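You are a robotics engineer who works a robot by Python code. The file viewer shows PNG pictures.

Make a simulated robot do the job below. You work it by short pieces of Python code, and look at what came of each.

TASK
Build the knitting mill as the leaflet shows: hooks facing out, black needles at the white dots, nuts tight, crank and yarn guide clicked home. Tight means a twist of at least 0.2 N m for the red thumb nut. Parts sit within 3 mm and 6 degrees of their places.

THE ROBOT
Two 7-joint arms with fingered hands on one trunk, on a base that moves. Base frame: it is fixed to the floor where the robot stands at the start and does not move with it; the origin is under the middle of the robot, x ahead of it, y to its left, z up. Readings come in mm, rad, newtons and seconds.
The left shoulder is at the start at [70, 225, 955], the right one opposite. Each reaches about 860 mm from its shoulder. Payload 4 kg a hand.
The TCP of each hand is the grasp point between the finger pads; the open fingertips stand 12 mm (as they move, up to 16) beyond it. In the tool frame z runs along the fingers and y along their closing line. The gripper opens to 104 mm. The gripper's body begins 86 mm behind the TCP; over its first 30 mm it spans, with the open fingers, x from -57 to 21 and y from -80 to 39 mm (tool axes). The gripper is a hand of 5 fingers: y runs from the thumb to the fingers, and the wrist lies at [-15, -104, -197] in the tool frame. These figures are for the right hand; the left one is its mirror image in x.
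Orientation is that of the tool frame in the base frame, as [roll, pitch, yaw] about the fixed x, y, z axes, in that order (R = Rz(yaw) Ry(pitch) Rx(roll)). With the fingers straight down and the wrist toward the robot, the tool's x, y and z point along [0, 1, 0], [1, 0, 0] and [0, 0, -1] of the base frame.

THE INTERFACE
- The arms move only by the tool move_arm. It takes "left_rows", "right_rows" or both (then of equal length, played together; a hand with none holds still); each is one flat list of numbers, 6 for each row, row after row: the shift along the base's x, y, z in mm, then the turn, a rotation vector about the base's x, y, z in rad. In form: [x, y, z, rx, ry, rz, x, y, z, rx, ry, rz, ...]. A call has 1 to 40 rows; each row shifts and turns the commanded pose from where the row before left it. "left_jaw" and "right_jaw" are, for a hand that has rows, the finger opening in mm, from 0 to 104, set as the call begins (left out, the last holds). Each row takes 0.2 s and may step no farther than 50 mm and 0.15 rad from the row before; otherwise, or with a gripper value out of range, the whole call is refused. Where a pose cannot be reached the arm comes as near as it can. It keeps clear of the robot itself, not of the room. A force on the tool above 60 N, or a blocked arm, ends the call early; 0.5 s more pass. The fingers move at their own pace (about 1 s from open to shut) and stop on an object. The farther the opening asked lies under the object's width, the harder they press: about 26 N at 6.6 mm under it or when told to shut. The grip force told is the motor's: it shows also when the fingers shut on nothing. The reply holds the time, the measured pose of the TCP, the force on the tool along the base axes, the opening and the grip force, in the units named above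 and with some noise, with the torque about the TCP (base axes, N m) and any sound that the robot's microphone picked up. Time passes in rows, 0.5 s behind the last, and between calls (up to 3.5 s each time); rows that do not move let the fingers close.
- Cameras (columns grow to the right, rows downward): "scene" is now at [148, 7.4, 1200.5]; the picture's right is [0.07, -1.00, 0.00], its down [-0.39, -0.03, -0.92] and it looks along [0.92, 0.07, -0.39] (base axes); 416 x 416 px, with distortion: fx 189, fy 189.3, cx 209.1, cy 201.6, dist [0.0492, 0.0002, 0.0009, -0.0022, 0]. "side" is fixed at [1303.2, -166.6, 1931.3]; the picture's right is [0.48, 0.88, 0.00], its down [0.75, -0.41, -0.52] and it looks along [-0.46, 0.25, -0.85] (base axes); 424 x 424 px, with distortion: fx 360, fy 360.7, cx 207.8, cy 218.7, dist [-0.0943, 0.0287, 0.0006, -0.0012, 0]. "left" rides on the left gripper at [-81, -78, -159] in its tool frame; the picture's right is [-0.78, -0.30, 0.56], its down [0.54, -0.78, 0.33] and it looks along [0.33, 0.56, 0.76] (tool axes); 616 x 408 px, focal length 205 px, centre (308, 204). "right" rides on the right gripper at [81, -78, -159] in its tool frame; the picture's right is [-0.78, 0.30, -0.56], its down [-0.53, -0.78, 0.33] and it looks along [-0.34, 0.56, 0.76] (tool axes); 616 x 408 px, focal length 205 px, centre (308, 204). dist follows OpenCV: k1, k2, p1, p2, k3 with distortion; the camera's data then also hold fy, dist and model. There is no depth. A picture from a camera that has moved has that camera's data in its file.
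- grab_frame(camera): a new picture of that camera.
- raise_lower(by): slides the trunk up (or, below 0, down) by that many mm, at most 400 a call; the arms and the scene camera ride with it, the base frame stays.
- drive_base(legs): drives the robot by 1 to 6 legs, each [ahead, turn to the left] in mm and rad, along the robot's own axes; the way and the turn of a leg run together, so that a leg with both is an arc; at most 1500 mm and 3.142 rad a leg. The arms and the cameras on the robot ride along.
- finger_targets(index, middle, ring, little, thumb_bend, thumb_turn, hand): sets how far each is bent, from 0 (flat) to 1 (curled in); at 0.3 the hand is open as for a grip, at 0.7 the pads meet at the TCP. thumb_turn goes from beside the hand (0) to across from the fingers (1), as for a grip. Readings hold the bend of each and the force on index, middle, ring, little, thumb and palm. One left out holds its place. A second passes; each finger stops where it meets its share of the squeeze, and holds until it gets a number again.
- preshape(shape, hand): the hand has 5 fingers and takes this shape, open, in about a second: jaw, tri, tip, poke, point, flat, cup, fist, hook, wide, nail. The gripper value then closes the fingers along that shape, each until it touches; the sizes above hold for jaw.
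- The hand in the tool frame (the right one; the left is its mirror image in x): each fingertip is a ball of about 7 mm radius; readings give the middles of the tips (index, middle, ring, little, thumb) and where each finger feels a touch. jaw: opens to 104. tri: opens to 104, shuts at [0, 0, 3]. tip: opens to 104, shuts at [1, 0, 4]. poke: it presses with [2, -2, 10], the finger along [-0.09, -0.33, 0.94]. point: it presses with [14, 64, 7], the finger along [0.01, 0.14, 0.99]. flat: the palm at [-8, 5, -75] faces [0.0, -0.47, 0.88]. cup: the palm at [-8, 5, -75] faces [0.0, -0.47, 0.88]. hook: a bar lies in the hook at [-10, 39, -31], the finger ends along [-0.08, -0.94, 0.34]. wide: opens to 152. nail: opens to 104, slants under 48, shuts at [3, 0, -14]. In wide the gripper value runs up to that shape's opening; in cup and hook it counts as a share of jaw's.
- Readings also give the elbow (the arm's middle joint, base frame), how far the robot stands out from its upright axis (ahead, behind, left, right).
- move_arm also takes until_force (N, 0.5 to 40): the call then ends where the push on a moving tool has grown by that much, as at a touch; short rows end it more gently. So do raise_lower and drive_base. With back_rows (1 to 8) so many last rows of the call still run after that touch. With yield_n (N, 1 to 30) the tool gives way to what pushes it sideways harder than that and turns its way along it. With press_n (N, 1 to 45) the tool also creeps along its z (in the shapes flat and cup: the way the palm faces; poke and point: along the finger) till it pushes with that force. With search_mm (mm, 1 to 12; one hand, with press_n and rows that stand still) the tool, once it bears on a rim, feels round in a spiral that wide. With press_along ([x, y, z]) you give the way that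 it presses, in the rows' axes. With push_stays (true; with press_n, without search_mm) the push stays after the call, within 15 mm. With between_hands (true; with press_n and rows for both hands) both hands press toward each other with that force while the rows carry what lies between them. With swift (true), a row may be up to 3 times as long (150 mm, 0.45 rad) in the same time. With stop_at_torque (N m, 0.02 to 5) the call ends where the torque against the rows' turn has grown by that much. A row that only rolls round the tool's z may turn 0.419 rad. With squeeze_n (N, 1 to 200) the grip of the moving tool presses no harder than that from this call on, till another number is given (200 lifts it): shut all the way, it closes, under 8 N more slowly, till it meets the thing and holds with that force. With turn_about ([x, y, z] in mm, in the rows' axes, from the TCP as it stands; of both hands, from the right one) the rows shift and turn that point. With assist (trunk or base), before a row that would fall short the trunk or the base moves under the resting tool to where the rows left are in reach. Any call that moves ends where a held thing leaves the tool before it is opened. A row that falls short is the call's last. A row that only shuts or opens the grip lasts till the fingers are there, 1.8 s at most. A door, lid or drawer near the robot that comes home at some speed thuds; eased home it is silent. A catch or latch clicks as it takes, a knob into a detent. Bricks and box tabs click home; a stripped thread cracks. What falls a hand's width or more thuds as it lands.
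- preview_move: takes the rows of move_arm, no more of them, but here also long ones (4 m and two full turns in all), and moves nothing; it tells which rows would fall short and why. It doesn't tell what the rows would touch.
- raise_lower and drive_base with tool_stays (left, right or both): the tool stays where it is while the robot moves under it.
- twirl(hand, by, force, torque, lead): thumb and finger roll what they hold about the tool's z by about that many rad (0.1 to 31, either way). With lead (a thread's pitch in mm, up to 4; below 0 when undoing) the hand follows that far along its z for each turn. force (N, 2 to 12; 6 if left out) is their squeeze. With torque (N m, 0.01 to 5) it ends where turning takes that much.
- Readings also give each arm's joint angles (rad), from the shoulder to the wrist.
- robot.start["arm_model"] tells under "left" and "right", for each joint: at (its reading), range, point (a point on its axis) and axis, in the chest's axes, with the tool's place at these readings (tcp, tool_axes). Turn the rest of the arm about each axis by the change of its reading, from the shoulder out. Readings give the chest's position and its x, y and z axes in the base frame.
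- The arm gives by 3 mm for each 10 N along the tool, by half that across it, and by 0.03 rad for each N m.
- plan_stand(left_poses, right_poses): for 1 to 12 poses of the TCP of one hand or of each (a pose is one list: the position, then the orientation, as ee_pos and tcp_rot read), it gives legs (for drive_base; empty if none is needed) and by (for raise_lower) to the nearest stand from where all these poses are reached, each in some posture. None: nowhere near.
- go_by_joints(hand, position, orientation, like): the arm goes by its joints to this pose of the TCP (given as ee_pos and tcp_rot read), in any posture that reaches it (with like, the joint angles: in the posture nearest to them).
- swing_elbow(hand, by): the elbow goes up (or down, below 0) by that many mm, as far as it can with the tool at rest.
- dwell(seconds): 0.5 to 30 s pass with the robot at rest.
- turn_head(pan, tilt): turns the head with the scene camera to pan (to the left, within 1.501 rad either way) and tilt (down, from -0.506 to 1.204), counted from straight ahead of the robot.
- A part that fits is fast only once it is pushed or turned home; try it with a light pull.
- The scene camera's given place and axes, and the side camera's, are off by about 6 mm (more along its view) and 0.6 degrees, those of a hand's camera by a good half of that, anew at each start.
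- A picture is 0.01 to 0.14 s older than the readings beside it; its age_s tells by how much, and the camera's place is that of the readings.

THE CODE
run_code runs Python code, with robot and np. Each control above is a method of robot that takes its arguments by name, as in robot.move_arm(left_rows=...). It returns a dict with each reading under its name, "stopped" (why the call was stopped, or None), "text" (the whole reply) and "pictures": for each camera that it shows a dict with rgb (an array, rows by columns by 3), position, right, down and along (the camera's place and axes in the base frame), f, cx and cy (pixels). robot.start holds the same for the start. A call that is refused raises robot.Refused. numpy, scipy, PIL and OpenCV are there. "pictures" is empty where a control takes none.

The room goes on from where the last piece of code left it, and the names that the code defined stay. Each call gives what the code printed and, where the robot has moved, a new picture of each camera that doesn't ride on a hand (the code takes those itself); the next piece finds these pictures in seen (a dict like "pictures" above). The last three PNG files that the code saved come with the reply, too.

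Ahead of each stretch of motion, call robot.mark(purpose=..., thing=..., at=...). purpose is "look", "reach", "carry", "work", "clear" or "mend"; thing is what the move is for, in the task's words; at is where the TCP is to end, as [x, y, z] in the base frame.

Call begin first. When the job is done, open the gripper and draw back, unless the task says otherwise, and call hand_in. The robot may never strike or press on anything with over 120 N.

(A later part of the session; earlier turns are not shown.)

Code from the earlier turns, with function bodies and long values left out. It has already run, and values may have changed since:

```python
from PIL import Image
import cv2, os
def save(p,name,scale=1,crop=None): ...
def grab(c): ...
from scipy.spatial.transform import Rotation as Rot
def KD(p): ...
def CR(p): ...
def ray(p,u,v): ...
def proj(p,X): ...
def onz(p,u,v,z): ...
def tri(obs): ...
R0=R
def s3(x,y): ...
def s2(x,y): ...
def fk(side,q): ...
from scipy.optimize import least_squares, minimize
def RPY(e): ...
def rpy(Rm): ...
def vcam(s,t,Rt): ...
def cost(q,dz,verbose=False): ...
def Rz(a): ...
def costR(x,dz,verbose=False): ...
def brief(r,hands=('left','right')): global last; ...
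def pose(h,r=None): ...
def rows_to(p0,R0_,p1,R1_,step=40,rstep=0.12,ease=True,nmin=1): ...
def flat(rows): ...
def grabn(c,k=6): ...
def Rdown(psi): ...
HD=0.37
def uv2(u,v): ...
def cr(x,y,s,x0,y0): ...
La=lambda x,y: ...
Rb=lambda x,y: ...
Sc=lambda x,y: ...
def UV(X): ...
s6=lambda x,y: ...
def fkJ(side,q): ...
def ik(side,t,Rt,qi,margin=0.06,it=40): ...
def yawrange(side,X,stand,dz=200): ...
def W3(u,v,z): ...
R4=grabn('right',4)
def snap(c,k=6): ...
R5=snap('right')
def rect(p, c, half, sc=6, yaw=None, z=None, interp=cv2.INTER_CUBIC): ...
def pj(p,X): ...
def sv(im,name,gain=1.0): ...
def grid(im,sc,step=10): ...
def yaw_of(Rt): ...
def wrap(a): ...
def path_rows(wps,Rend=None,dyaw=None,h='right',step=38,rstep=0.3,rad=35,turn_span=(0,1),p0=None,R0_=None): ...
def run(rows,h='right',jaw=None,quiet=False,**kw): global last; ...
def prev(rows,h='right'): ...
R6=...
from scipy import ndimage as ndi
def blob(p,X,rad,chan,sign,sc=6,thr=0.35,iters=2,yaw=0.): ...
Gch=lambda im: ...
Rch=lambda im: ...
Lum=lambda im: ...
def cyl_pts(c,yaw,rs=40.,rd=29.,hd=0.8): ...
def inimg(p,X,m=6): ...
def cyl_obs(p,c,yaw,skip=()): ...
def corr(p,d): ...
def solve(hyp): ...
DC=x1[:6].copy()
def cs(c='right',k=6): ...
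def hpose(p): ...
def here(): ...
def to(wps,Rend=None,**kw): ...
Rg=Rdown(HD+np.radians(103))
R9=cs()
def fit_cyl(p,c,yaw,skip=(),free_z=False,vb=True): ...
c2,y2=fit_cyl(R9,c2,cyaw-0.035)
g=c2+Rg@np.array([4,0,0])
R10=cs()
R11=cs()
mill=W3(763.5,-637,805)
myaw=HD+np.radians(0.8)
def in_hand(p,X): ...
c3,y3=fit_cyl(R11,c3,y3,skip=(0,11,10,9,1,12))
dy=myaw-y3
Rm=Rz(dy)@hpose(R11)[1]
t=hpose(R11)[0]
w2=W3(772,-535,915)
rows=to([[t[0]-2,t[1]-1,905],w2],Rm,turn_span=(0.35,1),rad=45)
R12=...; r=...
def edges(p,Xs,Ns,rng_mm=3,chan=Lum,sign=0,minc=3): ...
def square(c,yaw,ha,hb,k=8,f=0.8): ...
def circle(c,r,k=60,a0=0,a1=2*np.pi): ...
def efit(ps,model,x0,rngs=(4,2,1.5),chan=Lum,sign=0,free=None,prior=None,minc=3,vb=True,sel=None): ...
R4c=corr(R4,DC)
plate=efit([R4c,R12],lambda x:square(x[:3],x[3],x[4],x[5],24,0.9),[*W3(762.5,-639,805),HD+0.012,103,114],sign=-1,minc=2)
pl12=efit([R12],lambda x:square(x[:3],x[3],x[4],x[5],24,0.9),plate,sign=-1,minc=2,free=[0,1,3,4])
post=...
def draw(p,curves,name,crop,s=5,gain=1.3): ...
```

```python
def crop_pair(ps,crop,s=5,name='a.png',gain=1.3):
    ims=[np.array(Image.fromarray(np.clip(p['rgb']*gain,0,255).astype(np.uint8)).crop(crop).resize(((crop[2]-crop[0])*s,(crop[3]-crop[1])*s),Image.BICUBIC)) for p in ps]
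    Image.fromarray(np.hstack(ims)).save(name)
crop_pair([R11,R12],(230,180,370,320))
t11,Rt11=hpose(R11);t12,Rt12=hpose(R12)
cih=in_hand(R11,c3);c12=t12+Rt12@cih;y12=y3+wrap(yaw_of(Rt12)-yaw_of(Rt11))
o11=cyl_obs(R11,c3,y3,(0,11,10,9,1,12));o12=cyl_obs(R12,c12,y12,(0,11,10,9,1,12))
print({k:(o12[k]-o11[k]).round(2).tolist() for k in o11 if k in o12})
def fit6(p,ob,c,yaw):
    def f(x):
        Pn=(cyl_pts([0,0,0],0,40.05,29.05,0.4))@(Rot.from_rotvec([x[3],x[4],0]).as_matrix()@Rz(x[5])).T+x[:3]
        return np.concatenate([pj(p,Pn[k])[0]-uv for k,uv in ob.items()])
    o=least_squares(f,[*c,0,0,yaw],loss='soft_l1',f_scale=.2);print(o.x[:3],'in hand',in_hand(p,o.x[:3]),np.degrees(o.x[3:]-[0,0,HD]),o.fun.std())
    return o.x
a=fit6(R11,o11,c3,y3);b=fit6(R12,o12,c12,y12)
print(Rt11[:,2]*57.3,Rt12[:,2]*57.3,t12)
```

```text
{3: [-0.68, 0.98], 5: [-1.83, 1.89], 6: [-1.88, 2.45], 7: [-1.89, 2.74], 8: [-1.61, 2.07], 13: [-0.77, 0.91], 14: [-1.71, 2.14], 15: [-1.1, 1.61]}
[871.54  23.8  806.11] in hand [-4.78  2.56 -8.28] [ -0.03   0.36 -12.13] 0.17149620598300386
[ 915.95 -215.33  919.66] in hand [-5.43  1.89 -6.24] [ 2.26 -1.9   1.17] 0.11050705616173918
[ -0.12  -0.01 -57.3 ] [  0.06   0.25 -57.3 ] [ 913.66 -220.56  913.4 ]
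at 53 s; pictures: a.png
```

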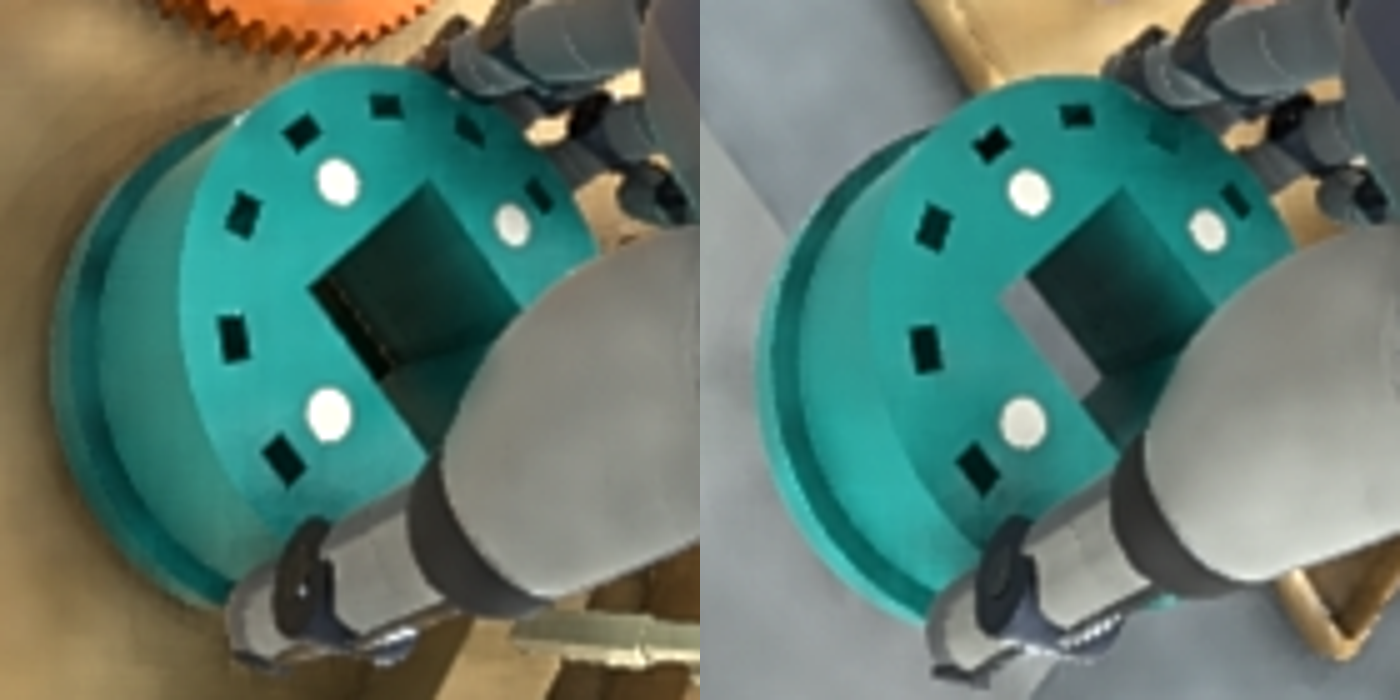

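```python
def cylR(x): return Rot.from_rotvec([x[3],x[4],0]).as_matrix()@Rz(x[5])
def hand_for(p,Xo,Ro,Xt,Rtg):
    t,Rt=hpose(p);D=Rtg@Ro.T
    return np.array(Xt)+D@(t-Xo),D@Rt
myaw=HD+np.radians(0.68);PZ=802.;post0=post[:3].copy()
tg,Rg=hand_for(R12,b[:3],cylR(b),[post0[0],post0[1],892],Rz(myaw))
rows=to([tg],Rg,step=30)
if prev(rows):
    r=run(rows)
    R13=cs();save(R13,'r.png',2)
    t13,Rt13=hpose(R13);print(t13,tg)
    def held_cyl(p,pref,xref):
        t0,Rr=hpose(pref);t,Rt=hpose(p);D=Rt@Rr.T
        c=t+D@(xref[:3]-t0);yw=xref[5]+wrap(yaw_of(Rt)-yaw_of(Rr))
        return fit6(p,cyl_obs(p,c,yw,(0,11,10,9,1,12)),c,yw)
    b13=held_cyl(R13,R12,b)
    sv(np.hstack([grid(rect(p,[*post0[:2],PZ],125,3)*1.5,3) for p in (R12,R13)]),'a.png')
```

```text
5 rows: every row is in reach
t=54.7 stopped=None
 right: pos [ 944.1 -326.6  886.5] rot [-3.139, -0.05, -2.325] F [ 0.1  0.2 -4.7] T [ 0.    0.02 -0.02] gap 97.2 grip 20.3 ff [14.9, 5.3, 2.0, 0.1, 21.5, 0.0] q [ 1.43  2.03 -1.75  1.28  2.28 -1.63 -2.04] elbow [ 752.7 -477.7 1162.9]
  > right joints allow a turn about the tool's z of: [2.793, -1.222]
[ 945.11 -325.79  885.59] [ 943.14 -326.01  886.03]
[ 947.69 -320.36  891.48] in hand [-5.41  1.84 -6.17] [-0.18 -0.26  0.52] 0.10556933581860159
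at 55 s; pictures: scene, side, r.png, a.png
```

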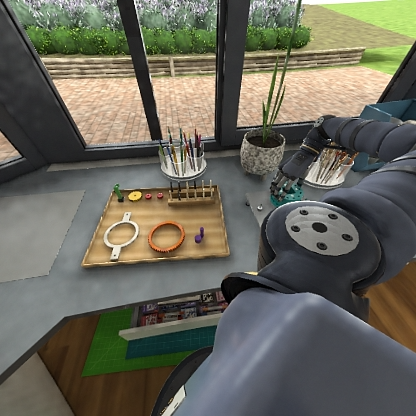

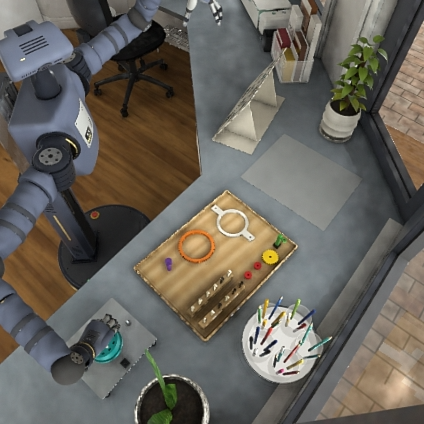

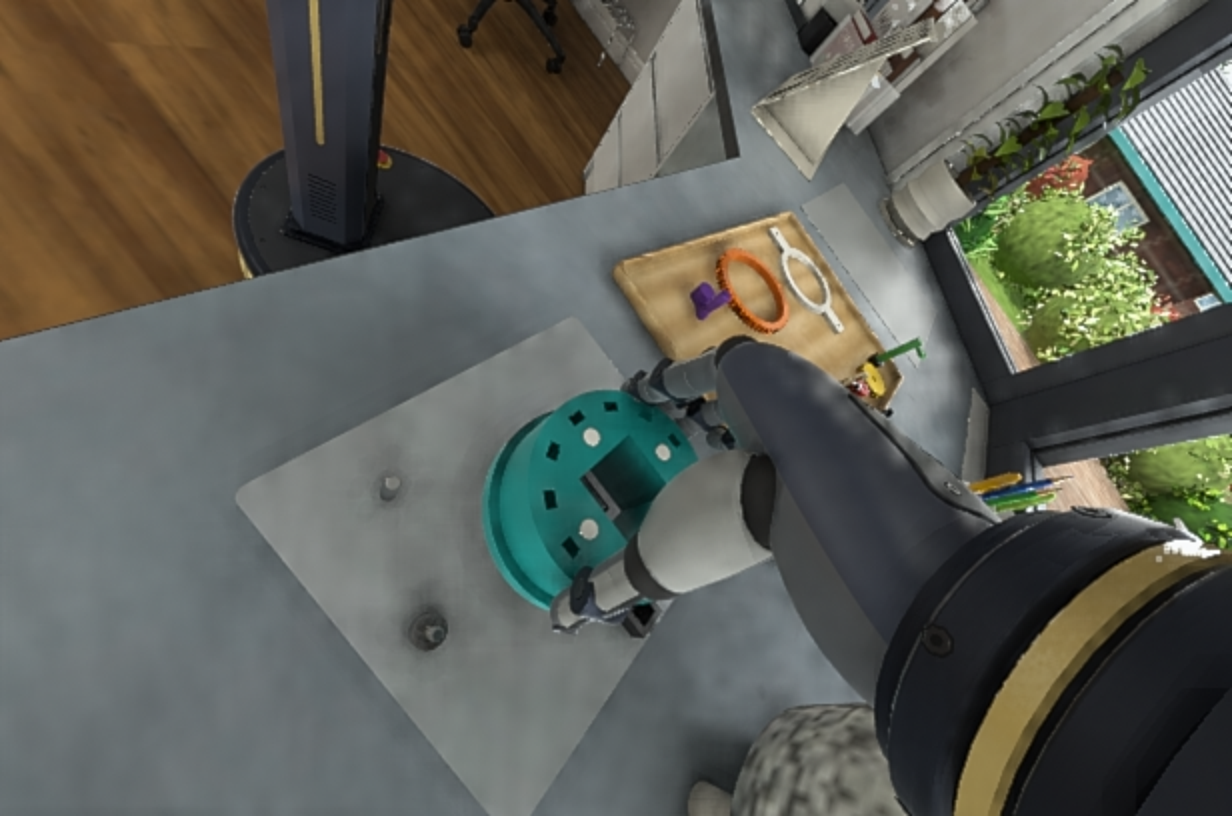

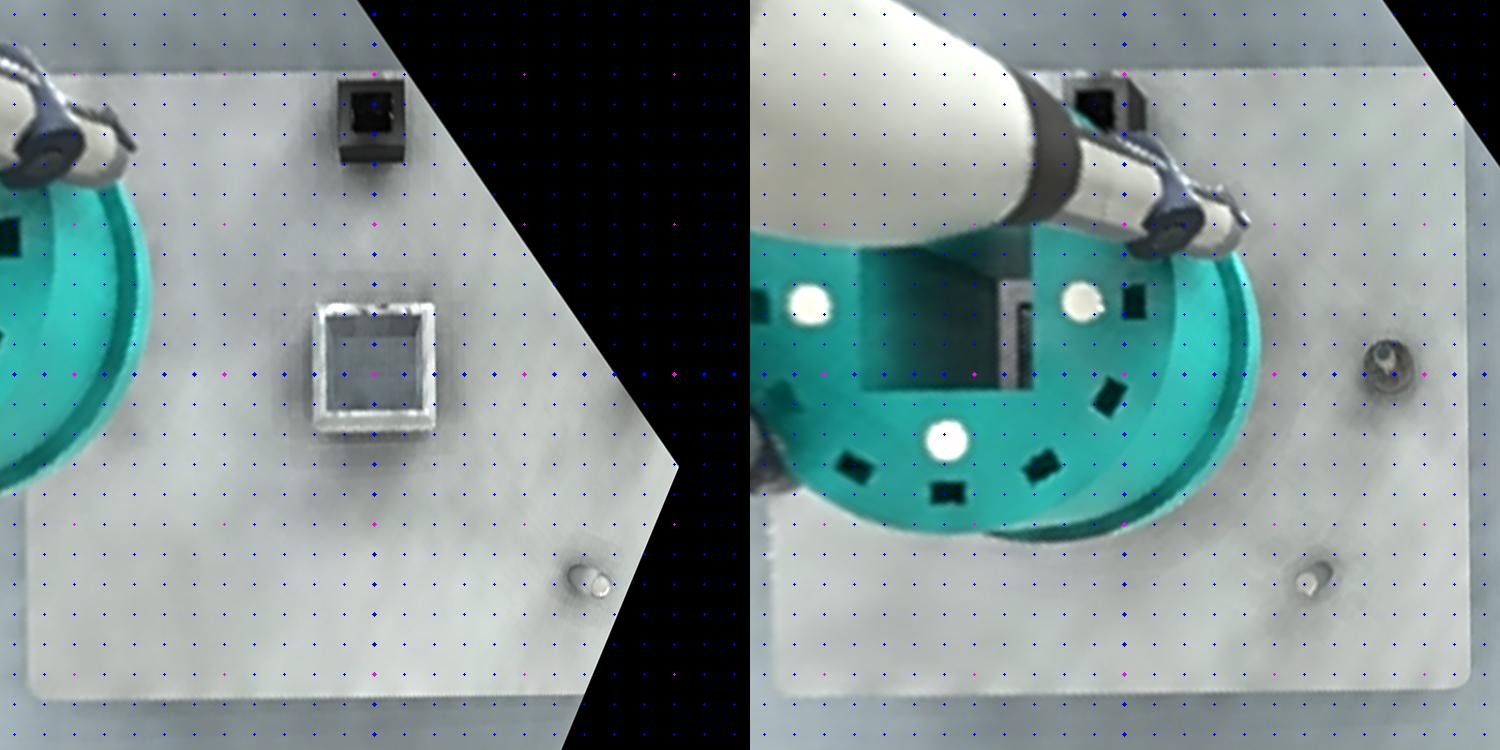

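```python
pm=lambda x:square(x[:3],x[3],x[4],x[5],30,0.9)
for z in (800,802,804):
    a12=efit([R12],pm,[*W3(762,-640,z),myaw,104,116],sign=-1,minc=2,free=[0,1,3,4],vb=False)
    a13=efit([R13],pm,[*W3(763,-640,z),myaw,104,116],sign=-1,minc=2,free=[0,1,3,4,5],vb=False)
    a4=efit([R4c],pm,[*W3(763,-638,z),myaw,104,116],sign=-1,minc=2,free=[0,1,3,4,5],vb=False)
    print(z,[(UV(a[:3]),np.degrees(a[3]-HD).round(2),a[4:],'left edge',(UV(a[:3])[1]+a[5]).round(2)) for a in (a12,a13,a4)])
pinT=tri([(R12,*pj(R12,np.array([*post0[:2],PZ])+np.append(uv2((374.5-599)/3*0+(374.5-586)/3,(374.5-599)/3),0))[0]),(R13,*pj(R13,np.array([*post0[:2],PZ])+np.append(uv2((374.5-583)/3,(374.5-556)/3),0))[0])]);print('pin top',UV(pinT[0]),pinT[1])
draw(R13,[square(post0,myaw,14.3,14.3,20,1)[0],square(post0,myaw,17.5,17.5,20,1)[0],square(b13[:3]-[0,0,50],b13[5],18.1,18.1,30,1)[0]],'a.png',(280,205,340,270),14,1.6)
```

```text
800 [(array([ 762.95, -639.17,  800.  ]), np.float64(0.69), array([105.1, 116. ]), 'left edge', np.float64(-523.17)), (array([ 763.79, -637.8 ,  800.  ]), np.float64(0.66), array([104.69, 117.27]), 'left edge', np.float64(-520.54)), (array([ 765.14, -640.56,  800.  ]), np.float64(0.68), array([104.07, 116.46]), 'left edge', np.float64(-524.1))]
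802 [(array([ 762.71, -640.07,  802.  ]), np.float64(0.68), array([104.31, 116.  ]), 'left edge', np.float64(-524.07)), (array([ 763.51, -638.68,  802.  ]), np.float64(0.66), array([103.85, 116.32]), 'left edge', np.float64(-522.36)), (array([ 764.68, -639.98,  802.  ]), np.float64(0.69), array([103.73, 115.96]), 'left edge', np.float64(-524.02))]
804 [(array([ 762.48, -640.95,  804.  ]), np.float64(0.68), array([103.54, 116.  ]), 'left edge', np.float64(-524.95)), (array([ 763.24, -639.56,  804.  ]), np.float64(0.66), array([103.01, 115.38]), 'left edge', np.float64(-524.18)), (array([ 764.09, -639.39,  804.  ]), np.float64(0.69), array([103.27, 115.46]), 'left edge', np.float64(-523.93))]
pin top [ 700.01 -707.15  833.42] [0.5, 0.5]
at 55 s; pictures: a.png
```

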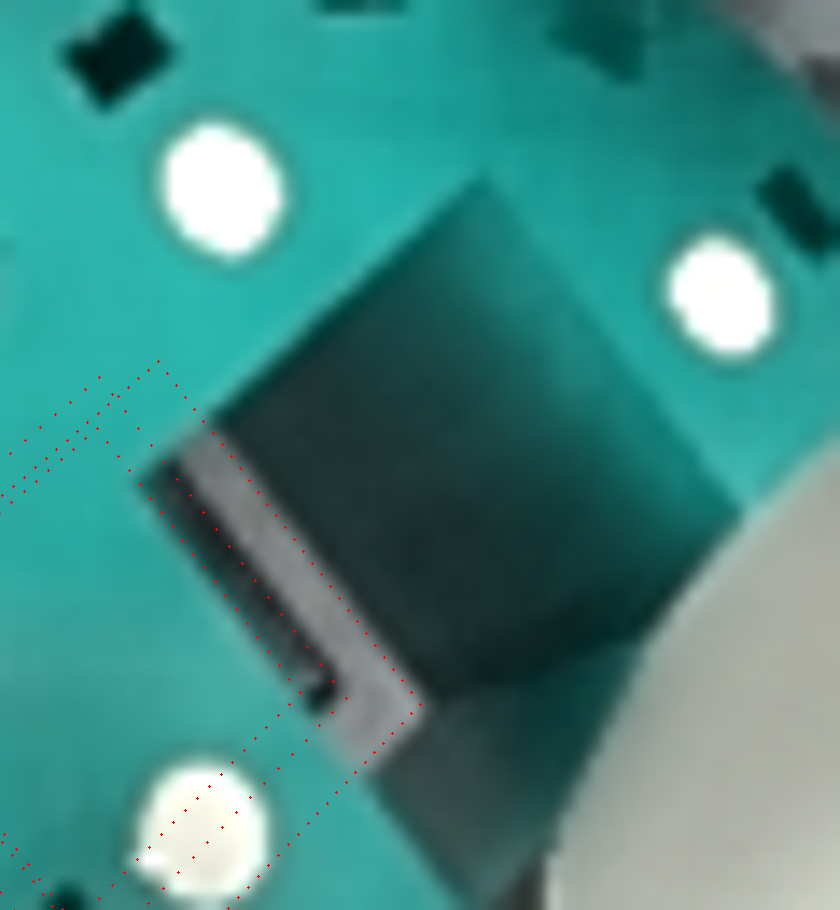

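```python
d=uv2(-1.8,1.2)
robot.mark(purpose='carry',thing='needle cylinder',at=[943.0,-325.3,847.5])
rows=[[d[0],d[1],-3,0,0,0],[0,0,-3,0,0,0]]+[[0,0,-5,0,0,0]]*7
r=run(rows,until_force=6)
R14=cs();b14=held_cyl(R14,R13,b13);save(R14,'b.png',4,(160,120,440,370))
```

```text
t=57.3 stopped=stopped in row 9 (right hand): the force on the tool changed by as much as was asked; the commanded pose now lies on the row's line, as far along as the tool got
 right: pos [ 942.9 -325.9  850.1] rot [-3.141, -0.049, -2.324] F [-0.3  0.3 -2.2] T [0.05 0.04 0.01] gap 96.8 grip 19.9 ff [14.8, 5.0, 2.4, 0.0, 20.3, 0.1] q [ 1.46  2.   -1.88  1.26  2.31 -1.54 -2.1 ] elbow [ 759.3 -469.4 1155.6]
  > right joints allow a turn about the tool's z of: [2.793, -1.222]
  > stopped in row 9 (right hand): the force on the tool changed by as much as was asked; the commanded pose now lies on the row's line, as far along as the tool got
[ 944.63 -319.81  856.35] in hand [-5.62  1.59 -6.07] [-0.07 -0.    0.18] 0.11508366623980494
at 57 s; pictures: scene, side, b.png
```

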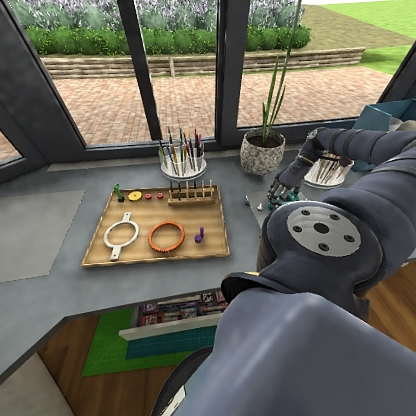

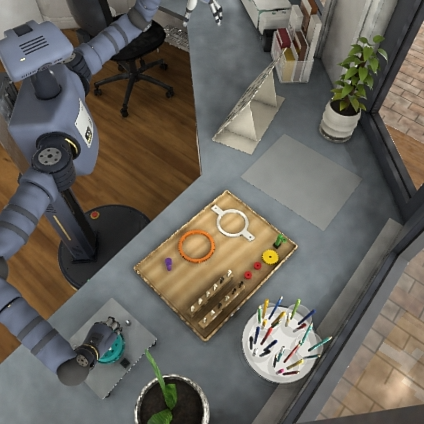

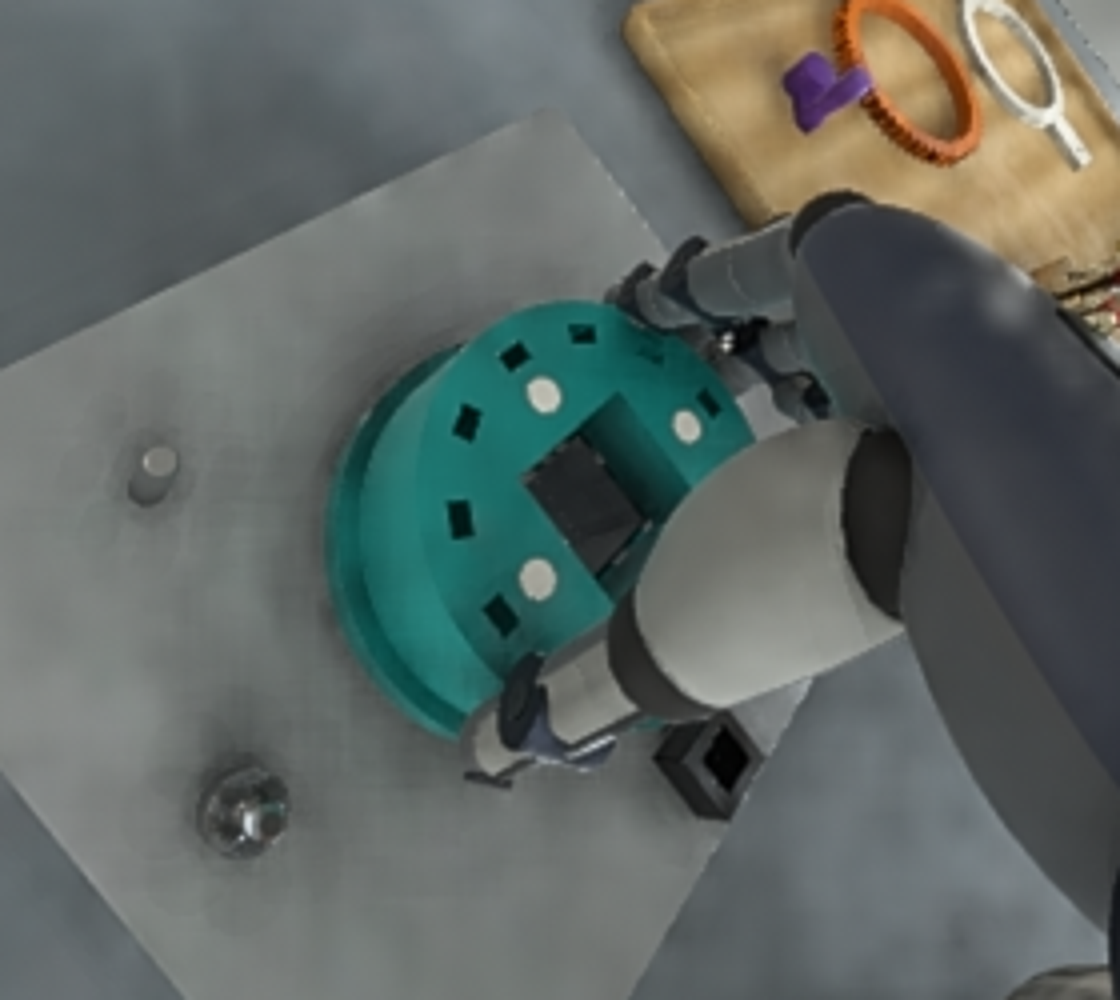

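```python
R6c=corr(R6,DC);R5c=corr(R5,DC);R0c=corr(R0,DC)
orange=lambda im:255*(im[...,0]-im[...,1])/(im.sum(-1)+20)*2
def near_sel(ps,c,k,inner=True,lim=0.25):
    a=np.linspace(0,2*np.pi,k,endpoint=False);N=np.column_stack([np.cos(a),np.sin(a)])
    dirs=[(p['position'][:2]-c[:2])/np.linalg.norm(p['position'][:2]-c[:2]) for p in ps]
    return lambda j,i,uv:(N[i]@dirs[j]>lim) if inner else (N[i]@dirs[j]<-lim)
ps=[R6c,R9,R5c,R0c,R12];c0=W3(729,-188,767)
ring=efit(ps,lambda x:circle(x[:3],x[3],90),[*c0,53.5],chan=orange,sign=1,sel=near_sel(ps,c0,90,lim=0.1),rngs=(4,2,1.5))
print('ring top',ring[:3],UV(ring[:3]),ring[3])
rb=efit(ps,lambda x:circle(x[:3],x[3],90),[*ring[:2],755,ring[3]],chan=orange,sign=1,sel=near_sel(ps,c0,90,False,0.3),rngs=(4,2,1.5),free=[2]);print('ring bottom',rb)
i1=draw(R9,[circle(ring[:3],ring[3],90)[0],circle(ring[:3],65,90)[0],circle(rb[:3],ring[3],90)[0]],'a.png',(205,105,320,210),9)
fl=[circle([*c3[:2],755.5],53,90)[0],circle([*c3[:2],767.5],53,90)[0],circle([*c3[:2],767.5],48.5,90)[0],circle([*c3[:2],805.5],48.5,90)[0]]
draw(R11,fl,'b.png',(230,180,370,320),8)
```

```text
n [42, 43, 37, 42, 30] med 0.26 inl 144
ring top [748.02  86.17 765.37] [ 728.56 -190.15  765.37] 52.392989245003214
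  n [33, 36, 18, 36, 34] med 0.3 inl 116
ring bottom [748.02  86.17 759.19  52.39]
at 57 s; pictures: a.png, b.png
```

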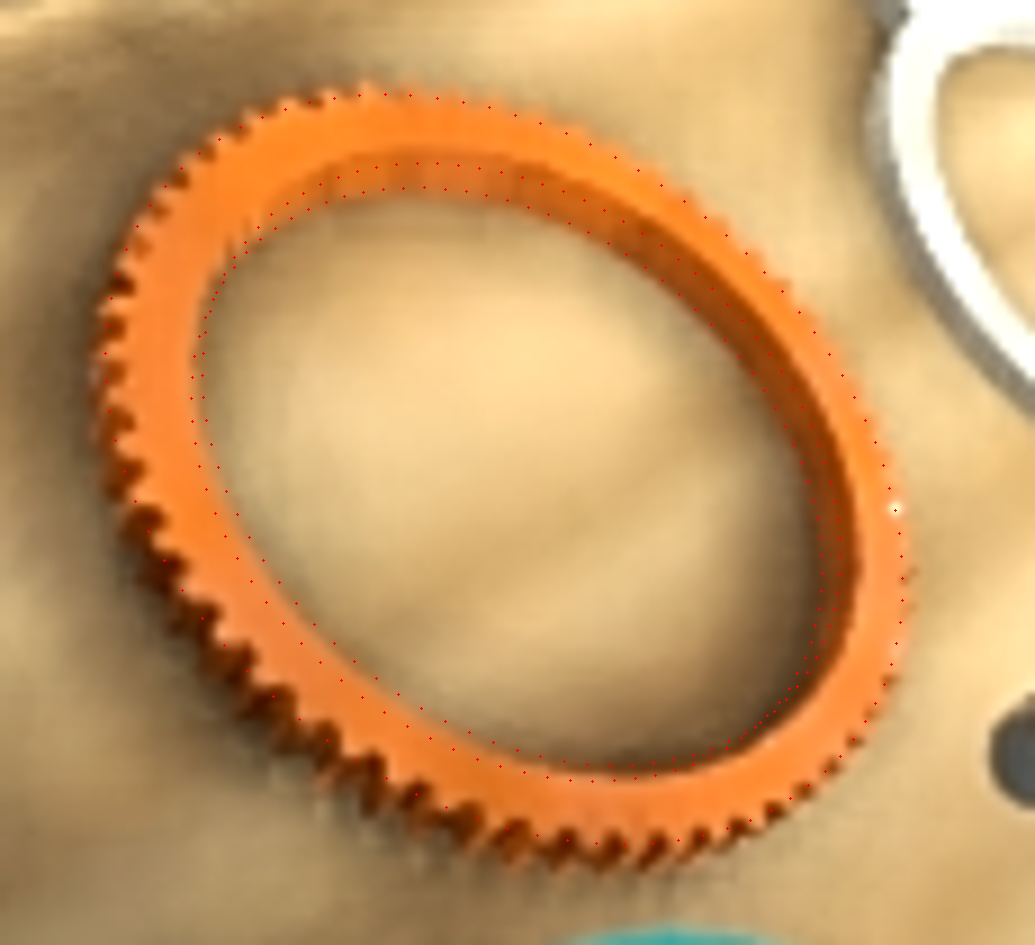

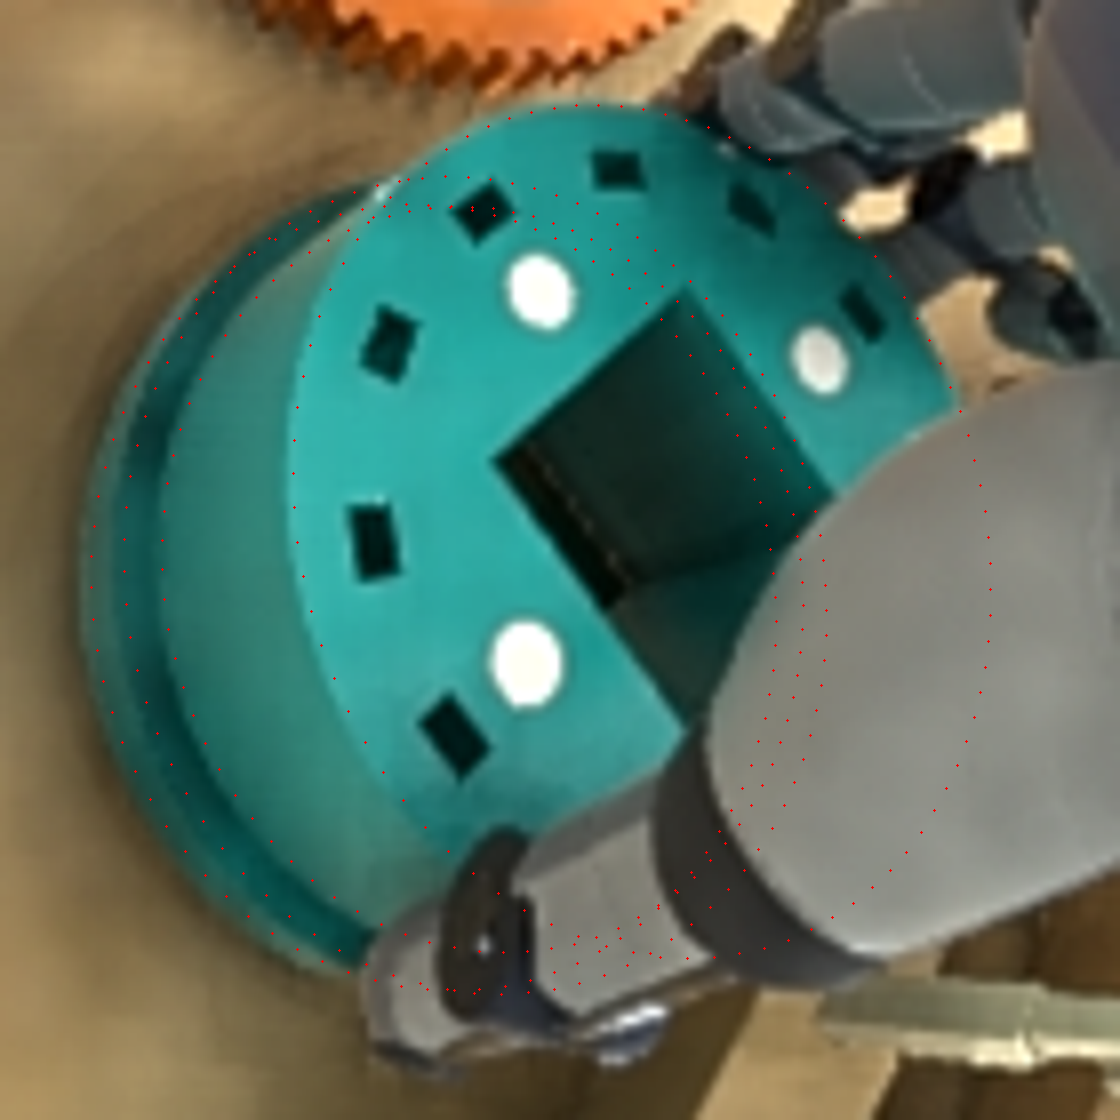

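```python
t,Rt=here()
robot.mark(purpose='clear',thing='needle cylinder',at=[t[0],t[1],885])
r=run([[0]*6,[0,0,6,0,0,0]],jaw=120,quiet=True)
Rg=Rdown(HD+np.radians(125));g=ring[:3]+Rg@np.array([3,-1.5,0]);g[2]=795
t,Rt=here()
rows=to([[t[0],t[1],890],[g[0]+10,g[1]-25,865],g],Rg,turn_span=(0.1,0.9),rad=40)
if prev(rows):
    robot.mark(purpose='reach',thing='ring gear',at=[g[0],g[1],760])
    r=run(rows,jaw=148);print(r['right_fingertips'])
    R15=cs();save(R15,'r.png',2);sv(grid(rect(R15,[*ring[:2],767],90,6)*1.3,6),'a.png')
```

```text
15 rows: every row is in reach
t=62.6 stopped=None
 right: pos [749.7  82.7 793.5] rot [-3.139, -0.007, -2.157] F [ 0.3  0.4 -0.5] T [-0.01 -0.04 -0.03] gap 148.5 grip 0.1 ff [0.0, 0.1, 0.0, 0.0, 0.1, 0.1] q [ 1.28  1.23 -1.71  1.69  2.08 -0.86 -1.25] elbow [ 848.9 -246.1 1110.7]
  > right joints allow a turn about the tool's z of: [0.524, -2.443]
[[6.2, 80.4, -12.7], [-10.9, 81.0, -11.6], [-27.7, 82.1, -15.0], [-44.9, 76.7, -35.5], [-0.4, -81.5, -14.1]]
at 63 s; pictures: scene, side, r.png, a.png
```

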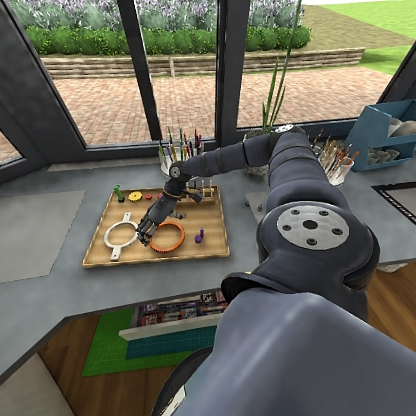

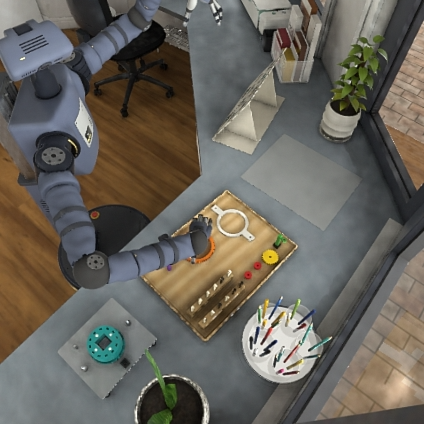

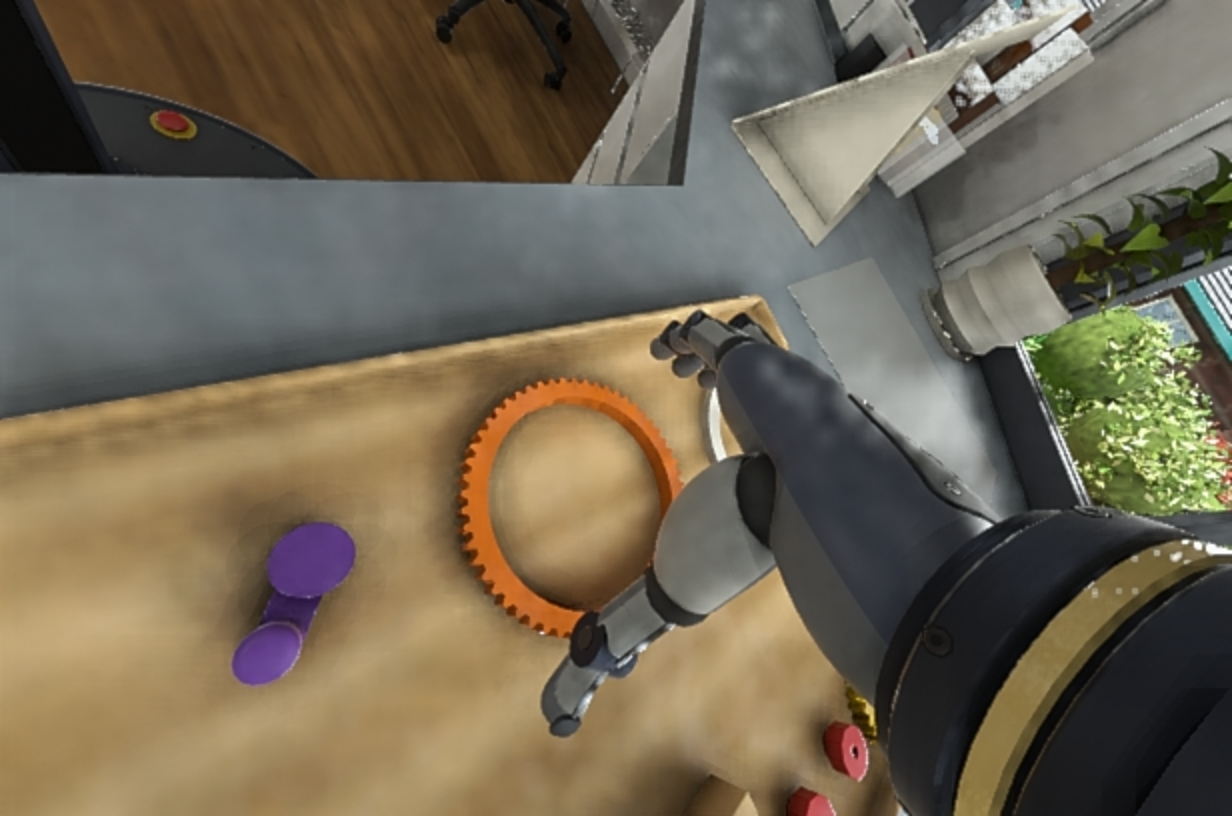

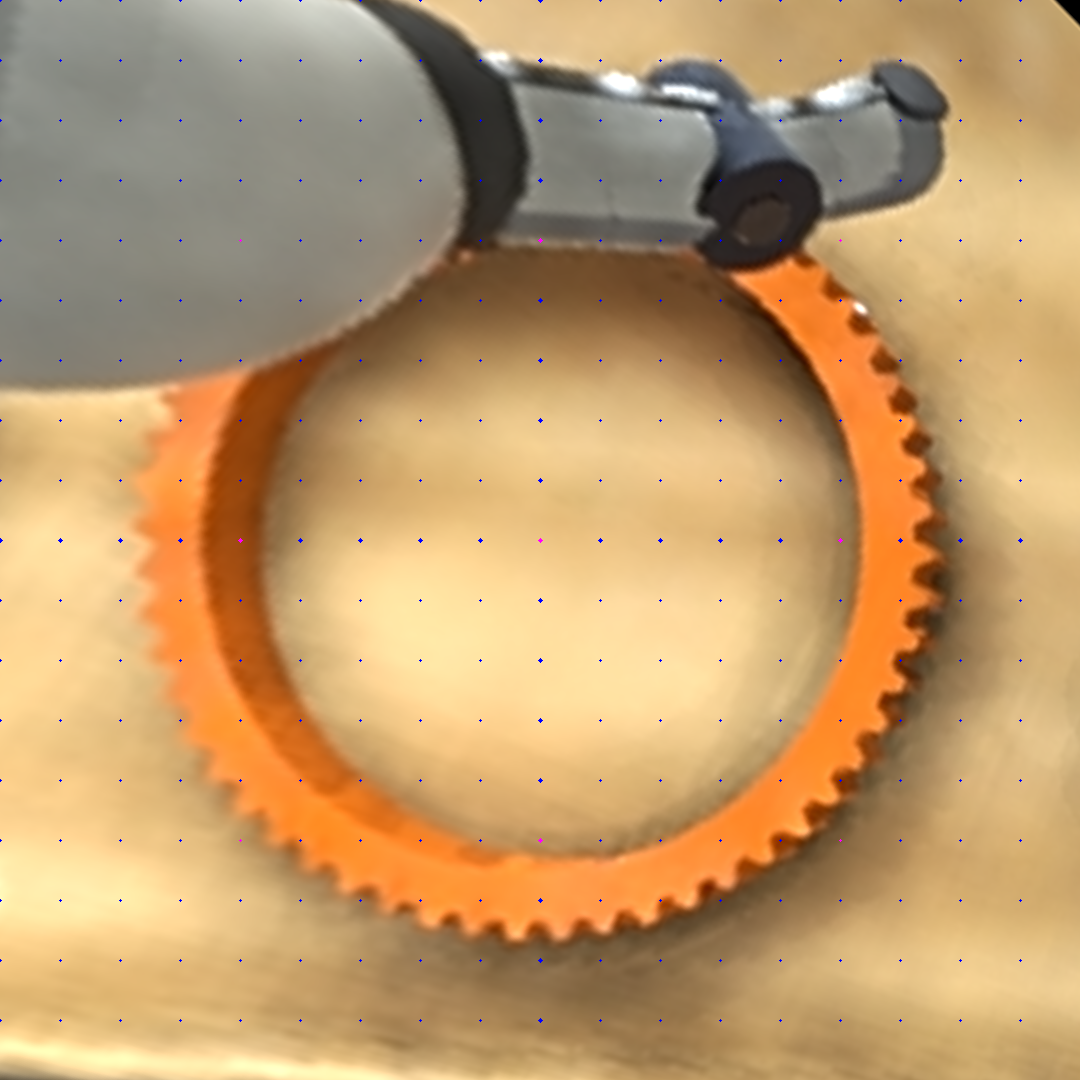

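```python
rc=ring[:3]+np.append(uv2(0.5,1.3),0);rc[2]=767.5
g=rc+Rg@np.array([3,-0.5,0]);g[2]=768
r=run(to([g],Rg,step=15),jaw=141,quiet=True)
r=run([[0,0,-4,0,0,0]]*4,until_force=2.5);print(r['right_fingertips'])
R16=cs();print(hpose(R16)[0]);sv(grid(rect(R16,rc,90,5)*1.3,5),'a.png')
```

```text
t=65.1 stopped=stopped in row 4 (right hand): the force on the tool changed by as much as was asked; the commanded pose now lies on the row's line, as far along as the tool got
 right: pos [746.6  83.1 754.1] rot [-3.141, 0.005, -2.167] F [0.  0.4 0.1] T [-0.03  0.01  0.  ] gap 142.2 grip 0.1 ff [0.0, 0.4, 0.0, 0.0, 0.2, 0.0] q [ 1.23  1.19 -1.76  1.64  2.11 -0.77 -1.32] elbow [ 849.3 -234.8 1098. ]
  > right joints allow a turn about the tool's z of: [0.524, -2.443]
  > stopped in row 4 (right hand): the force on the tool changed by as much as was asked; the commanded pose now lies on the row's line, as far along as the tool got
[[5.6, 76.8, -9.2], [-10.7, 78.1, -9.6], [-27.7, 77.8, -12.3], [-43.4, 74.0, -33.4], [0.1, -77.5, -9.9]]
[747.5   84.04 753.94]
at 65 s; pictures: scene, side, a.png
```

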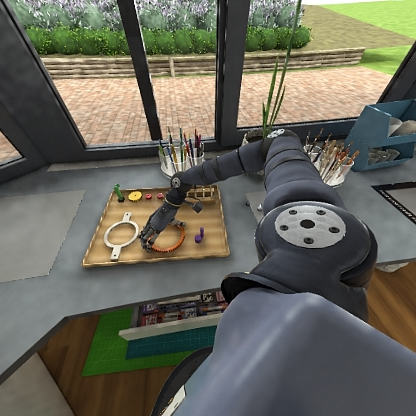

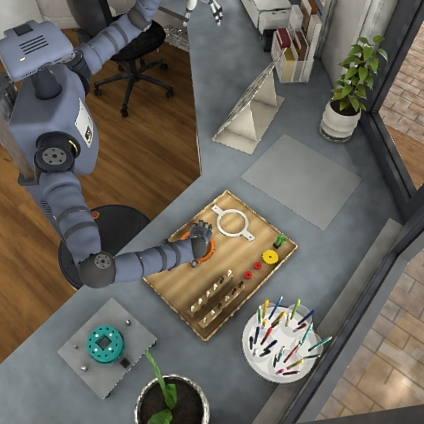

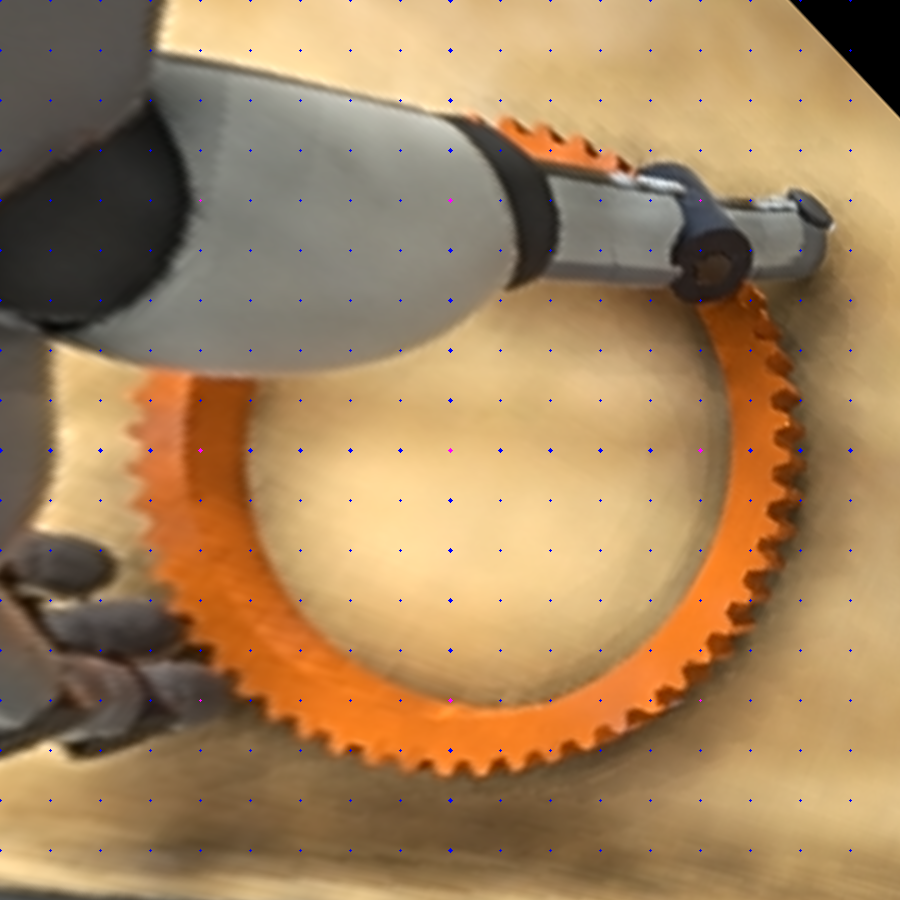

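```python
r=run([[0,0,2,0,0,0],[0]*6,[0]*6,[0]*6],jaw=118,squeeze_n=12);print(r['right_fingertips'])
R17=cs();sv(grid(rect(R17,rc,90,5)*1.3,5),'a.png')
```

```text
t=66.4 stopped=None
 right: pos [746.   86.2 758.4] rot [3.133, 0.011, -2.165] F [0.2 0.5 5.1] T [0.04 0.04 0.06] gap 127.3 grip 10.3 ff [6.2, 3.1, 1.0, 0.1, 9.4, 0.1] q [ 1.23  1.19 -1.75  1.65  2.12 -0.77 -1.33] elbow [ 852.6 -238.2 1100.5]
  > left_mean force: [0.01, 0.05, 0.23]
  > right_mean force: [-0.28, 0.04, 3.17]
  > right joints allow a turn about the tool's z of: [0.524, -2.443]
[[6.9, 70.6, -5.3], [-10.8, 73.5, -3.8], [-28.2, 66.6, -4.1], [-42.9, 63.6, -23.2], [1.2, -69.3, -4.1]]
at 66 s; pictures: scene, side, a.png
```

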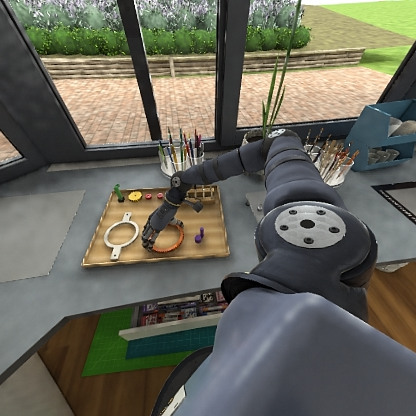

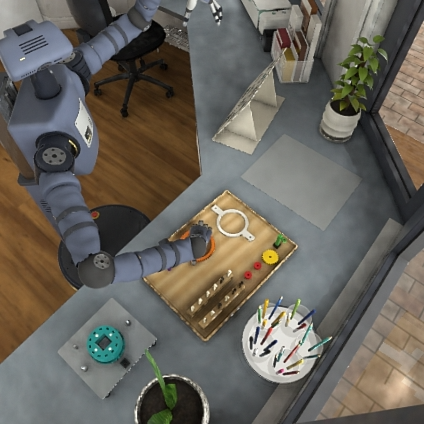

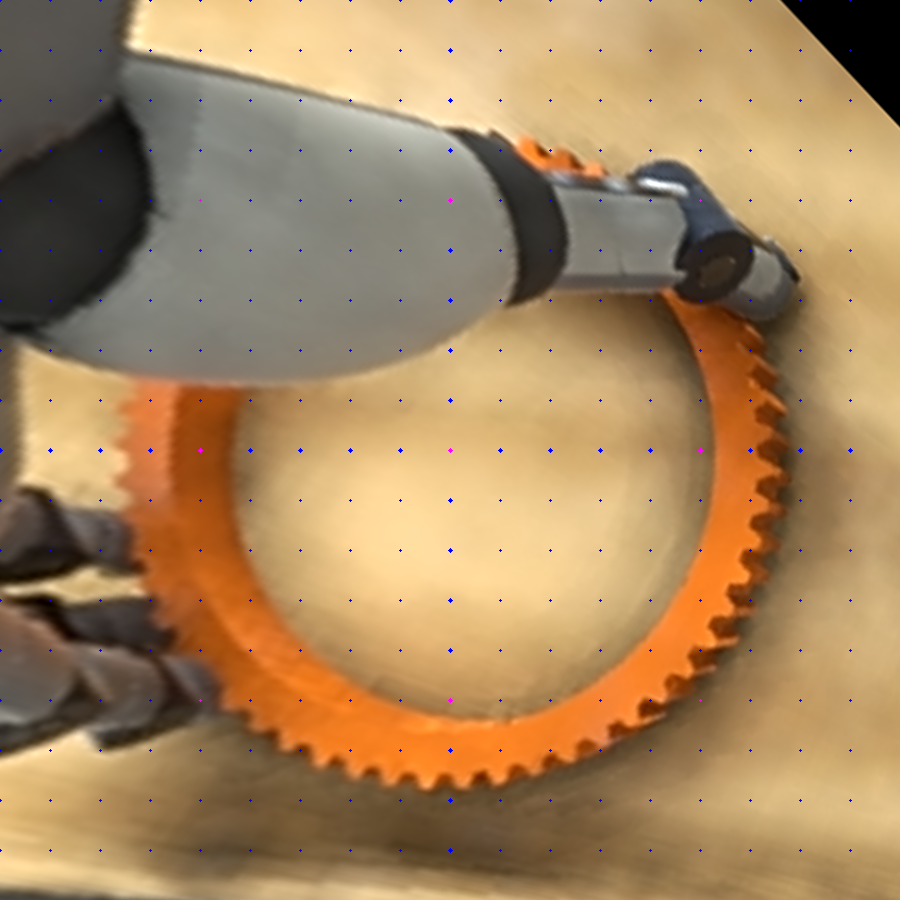

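```python
t,Rt=hpose(R17);rih=in_hand(R17,rc+np.append(uv2(-0.2,1.5),0));print(rih)
mc=np.array([945.2,-320.1,855.0])
Rm=Rdown(HD+np.radians(140));g=np.array([mc[0],mc[1],879.])-Rm@rih
rows=to([[t[0],t[1],800],[t[0]+25,t[1]-50,875],[g[0]-20,g[1]+40,885],g],Rm,turn_span=(0.2,1),rad=40,step=34)
rows=[[0,0,5,0,0,0]]+[list(np.array(a)-[0,0,5*(i==1),0,0,0]) for i,a in enumerate(rows)]
if prev(rows):
    robot.mark(purpose='carry',thing='ring gear',at=[g[0],g[1],815])
    r=run(rows)
    R18=cs();save(R18,'r.png',2);save(R18,'b.png',5,(190,150,410,350))
```

```text
[ -4.73   0.94 -10.12]
18 rows: every row is in reach
t=70.5 stopped=None
 right: pos [ 946.6 -326.   868.2] rot [-3.139, 0.001, -1.897] F [ 0.3 -0.6 -0.4] T [ 0.   -0.05  0.03] gap 123.9 grip 11.7 ff [8.6, 0.9, 4.1, 0.0, 13.2, 0.0] q [ 1.4   1.93 -1.78  1.25  2.19 -1.72 -2.42] elbow [ 778.  -458.2 1164.6]
  > right joints allow a turn about the tool's z of: [3.316, -0.873]
at 71 s; pictures: scene, side, r.png, b.png
```

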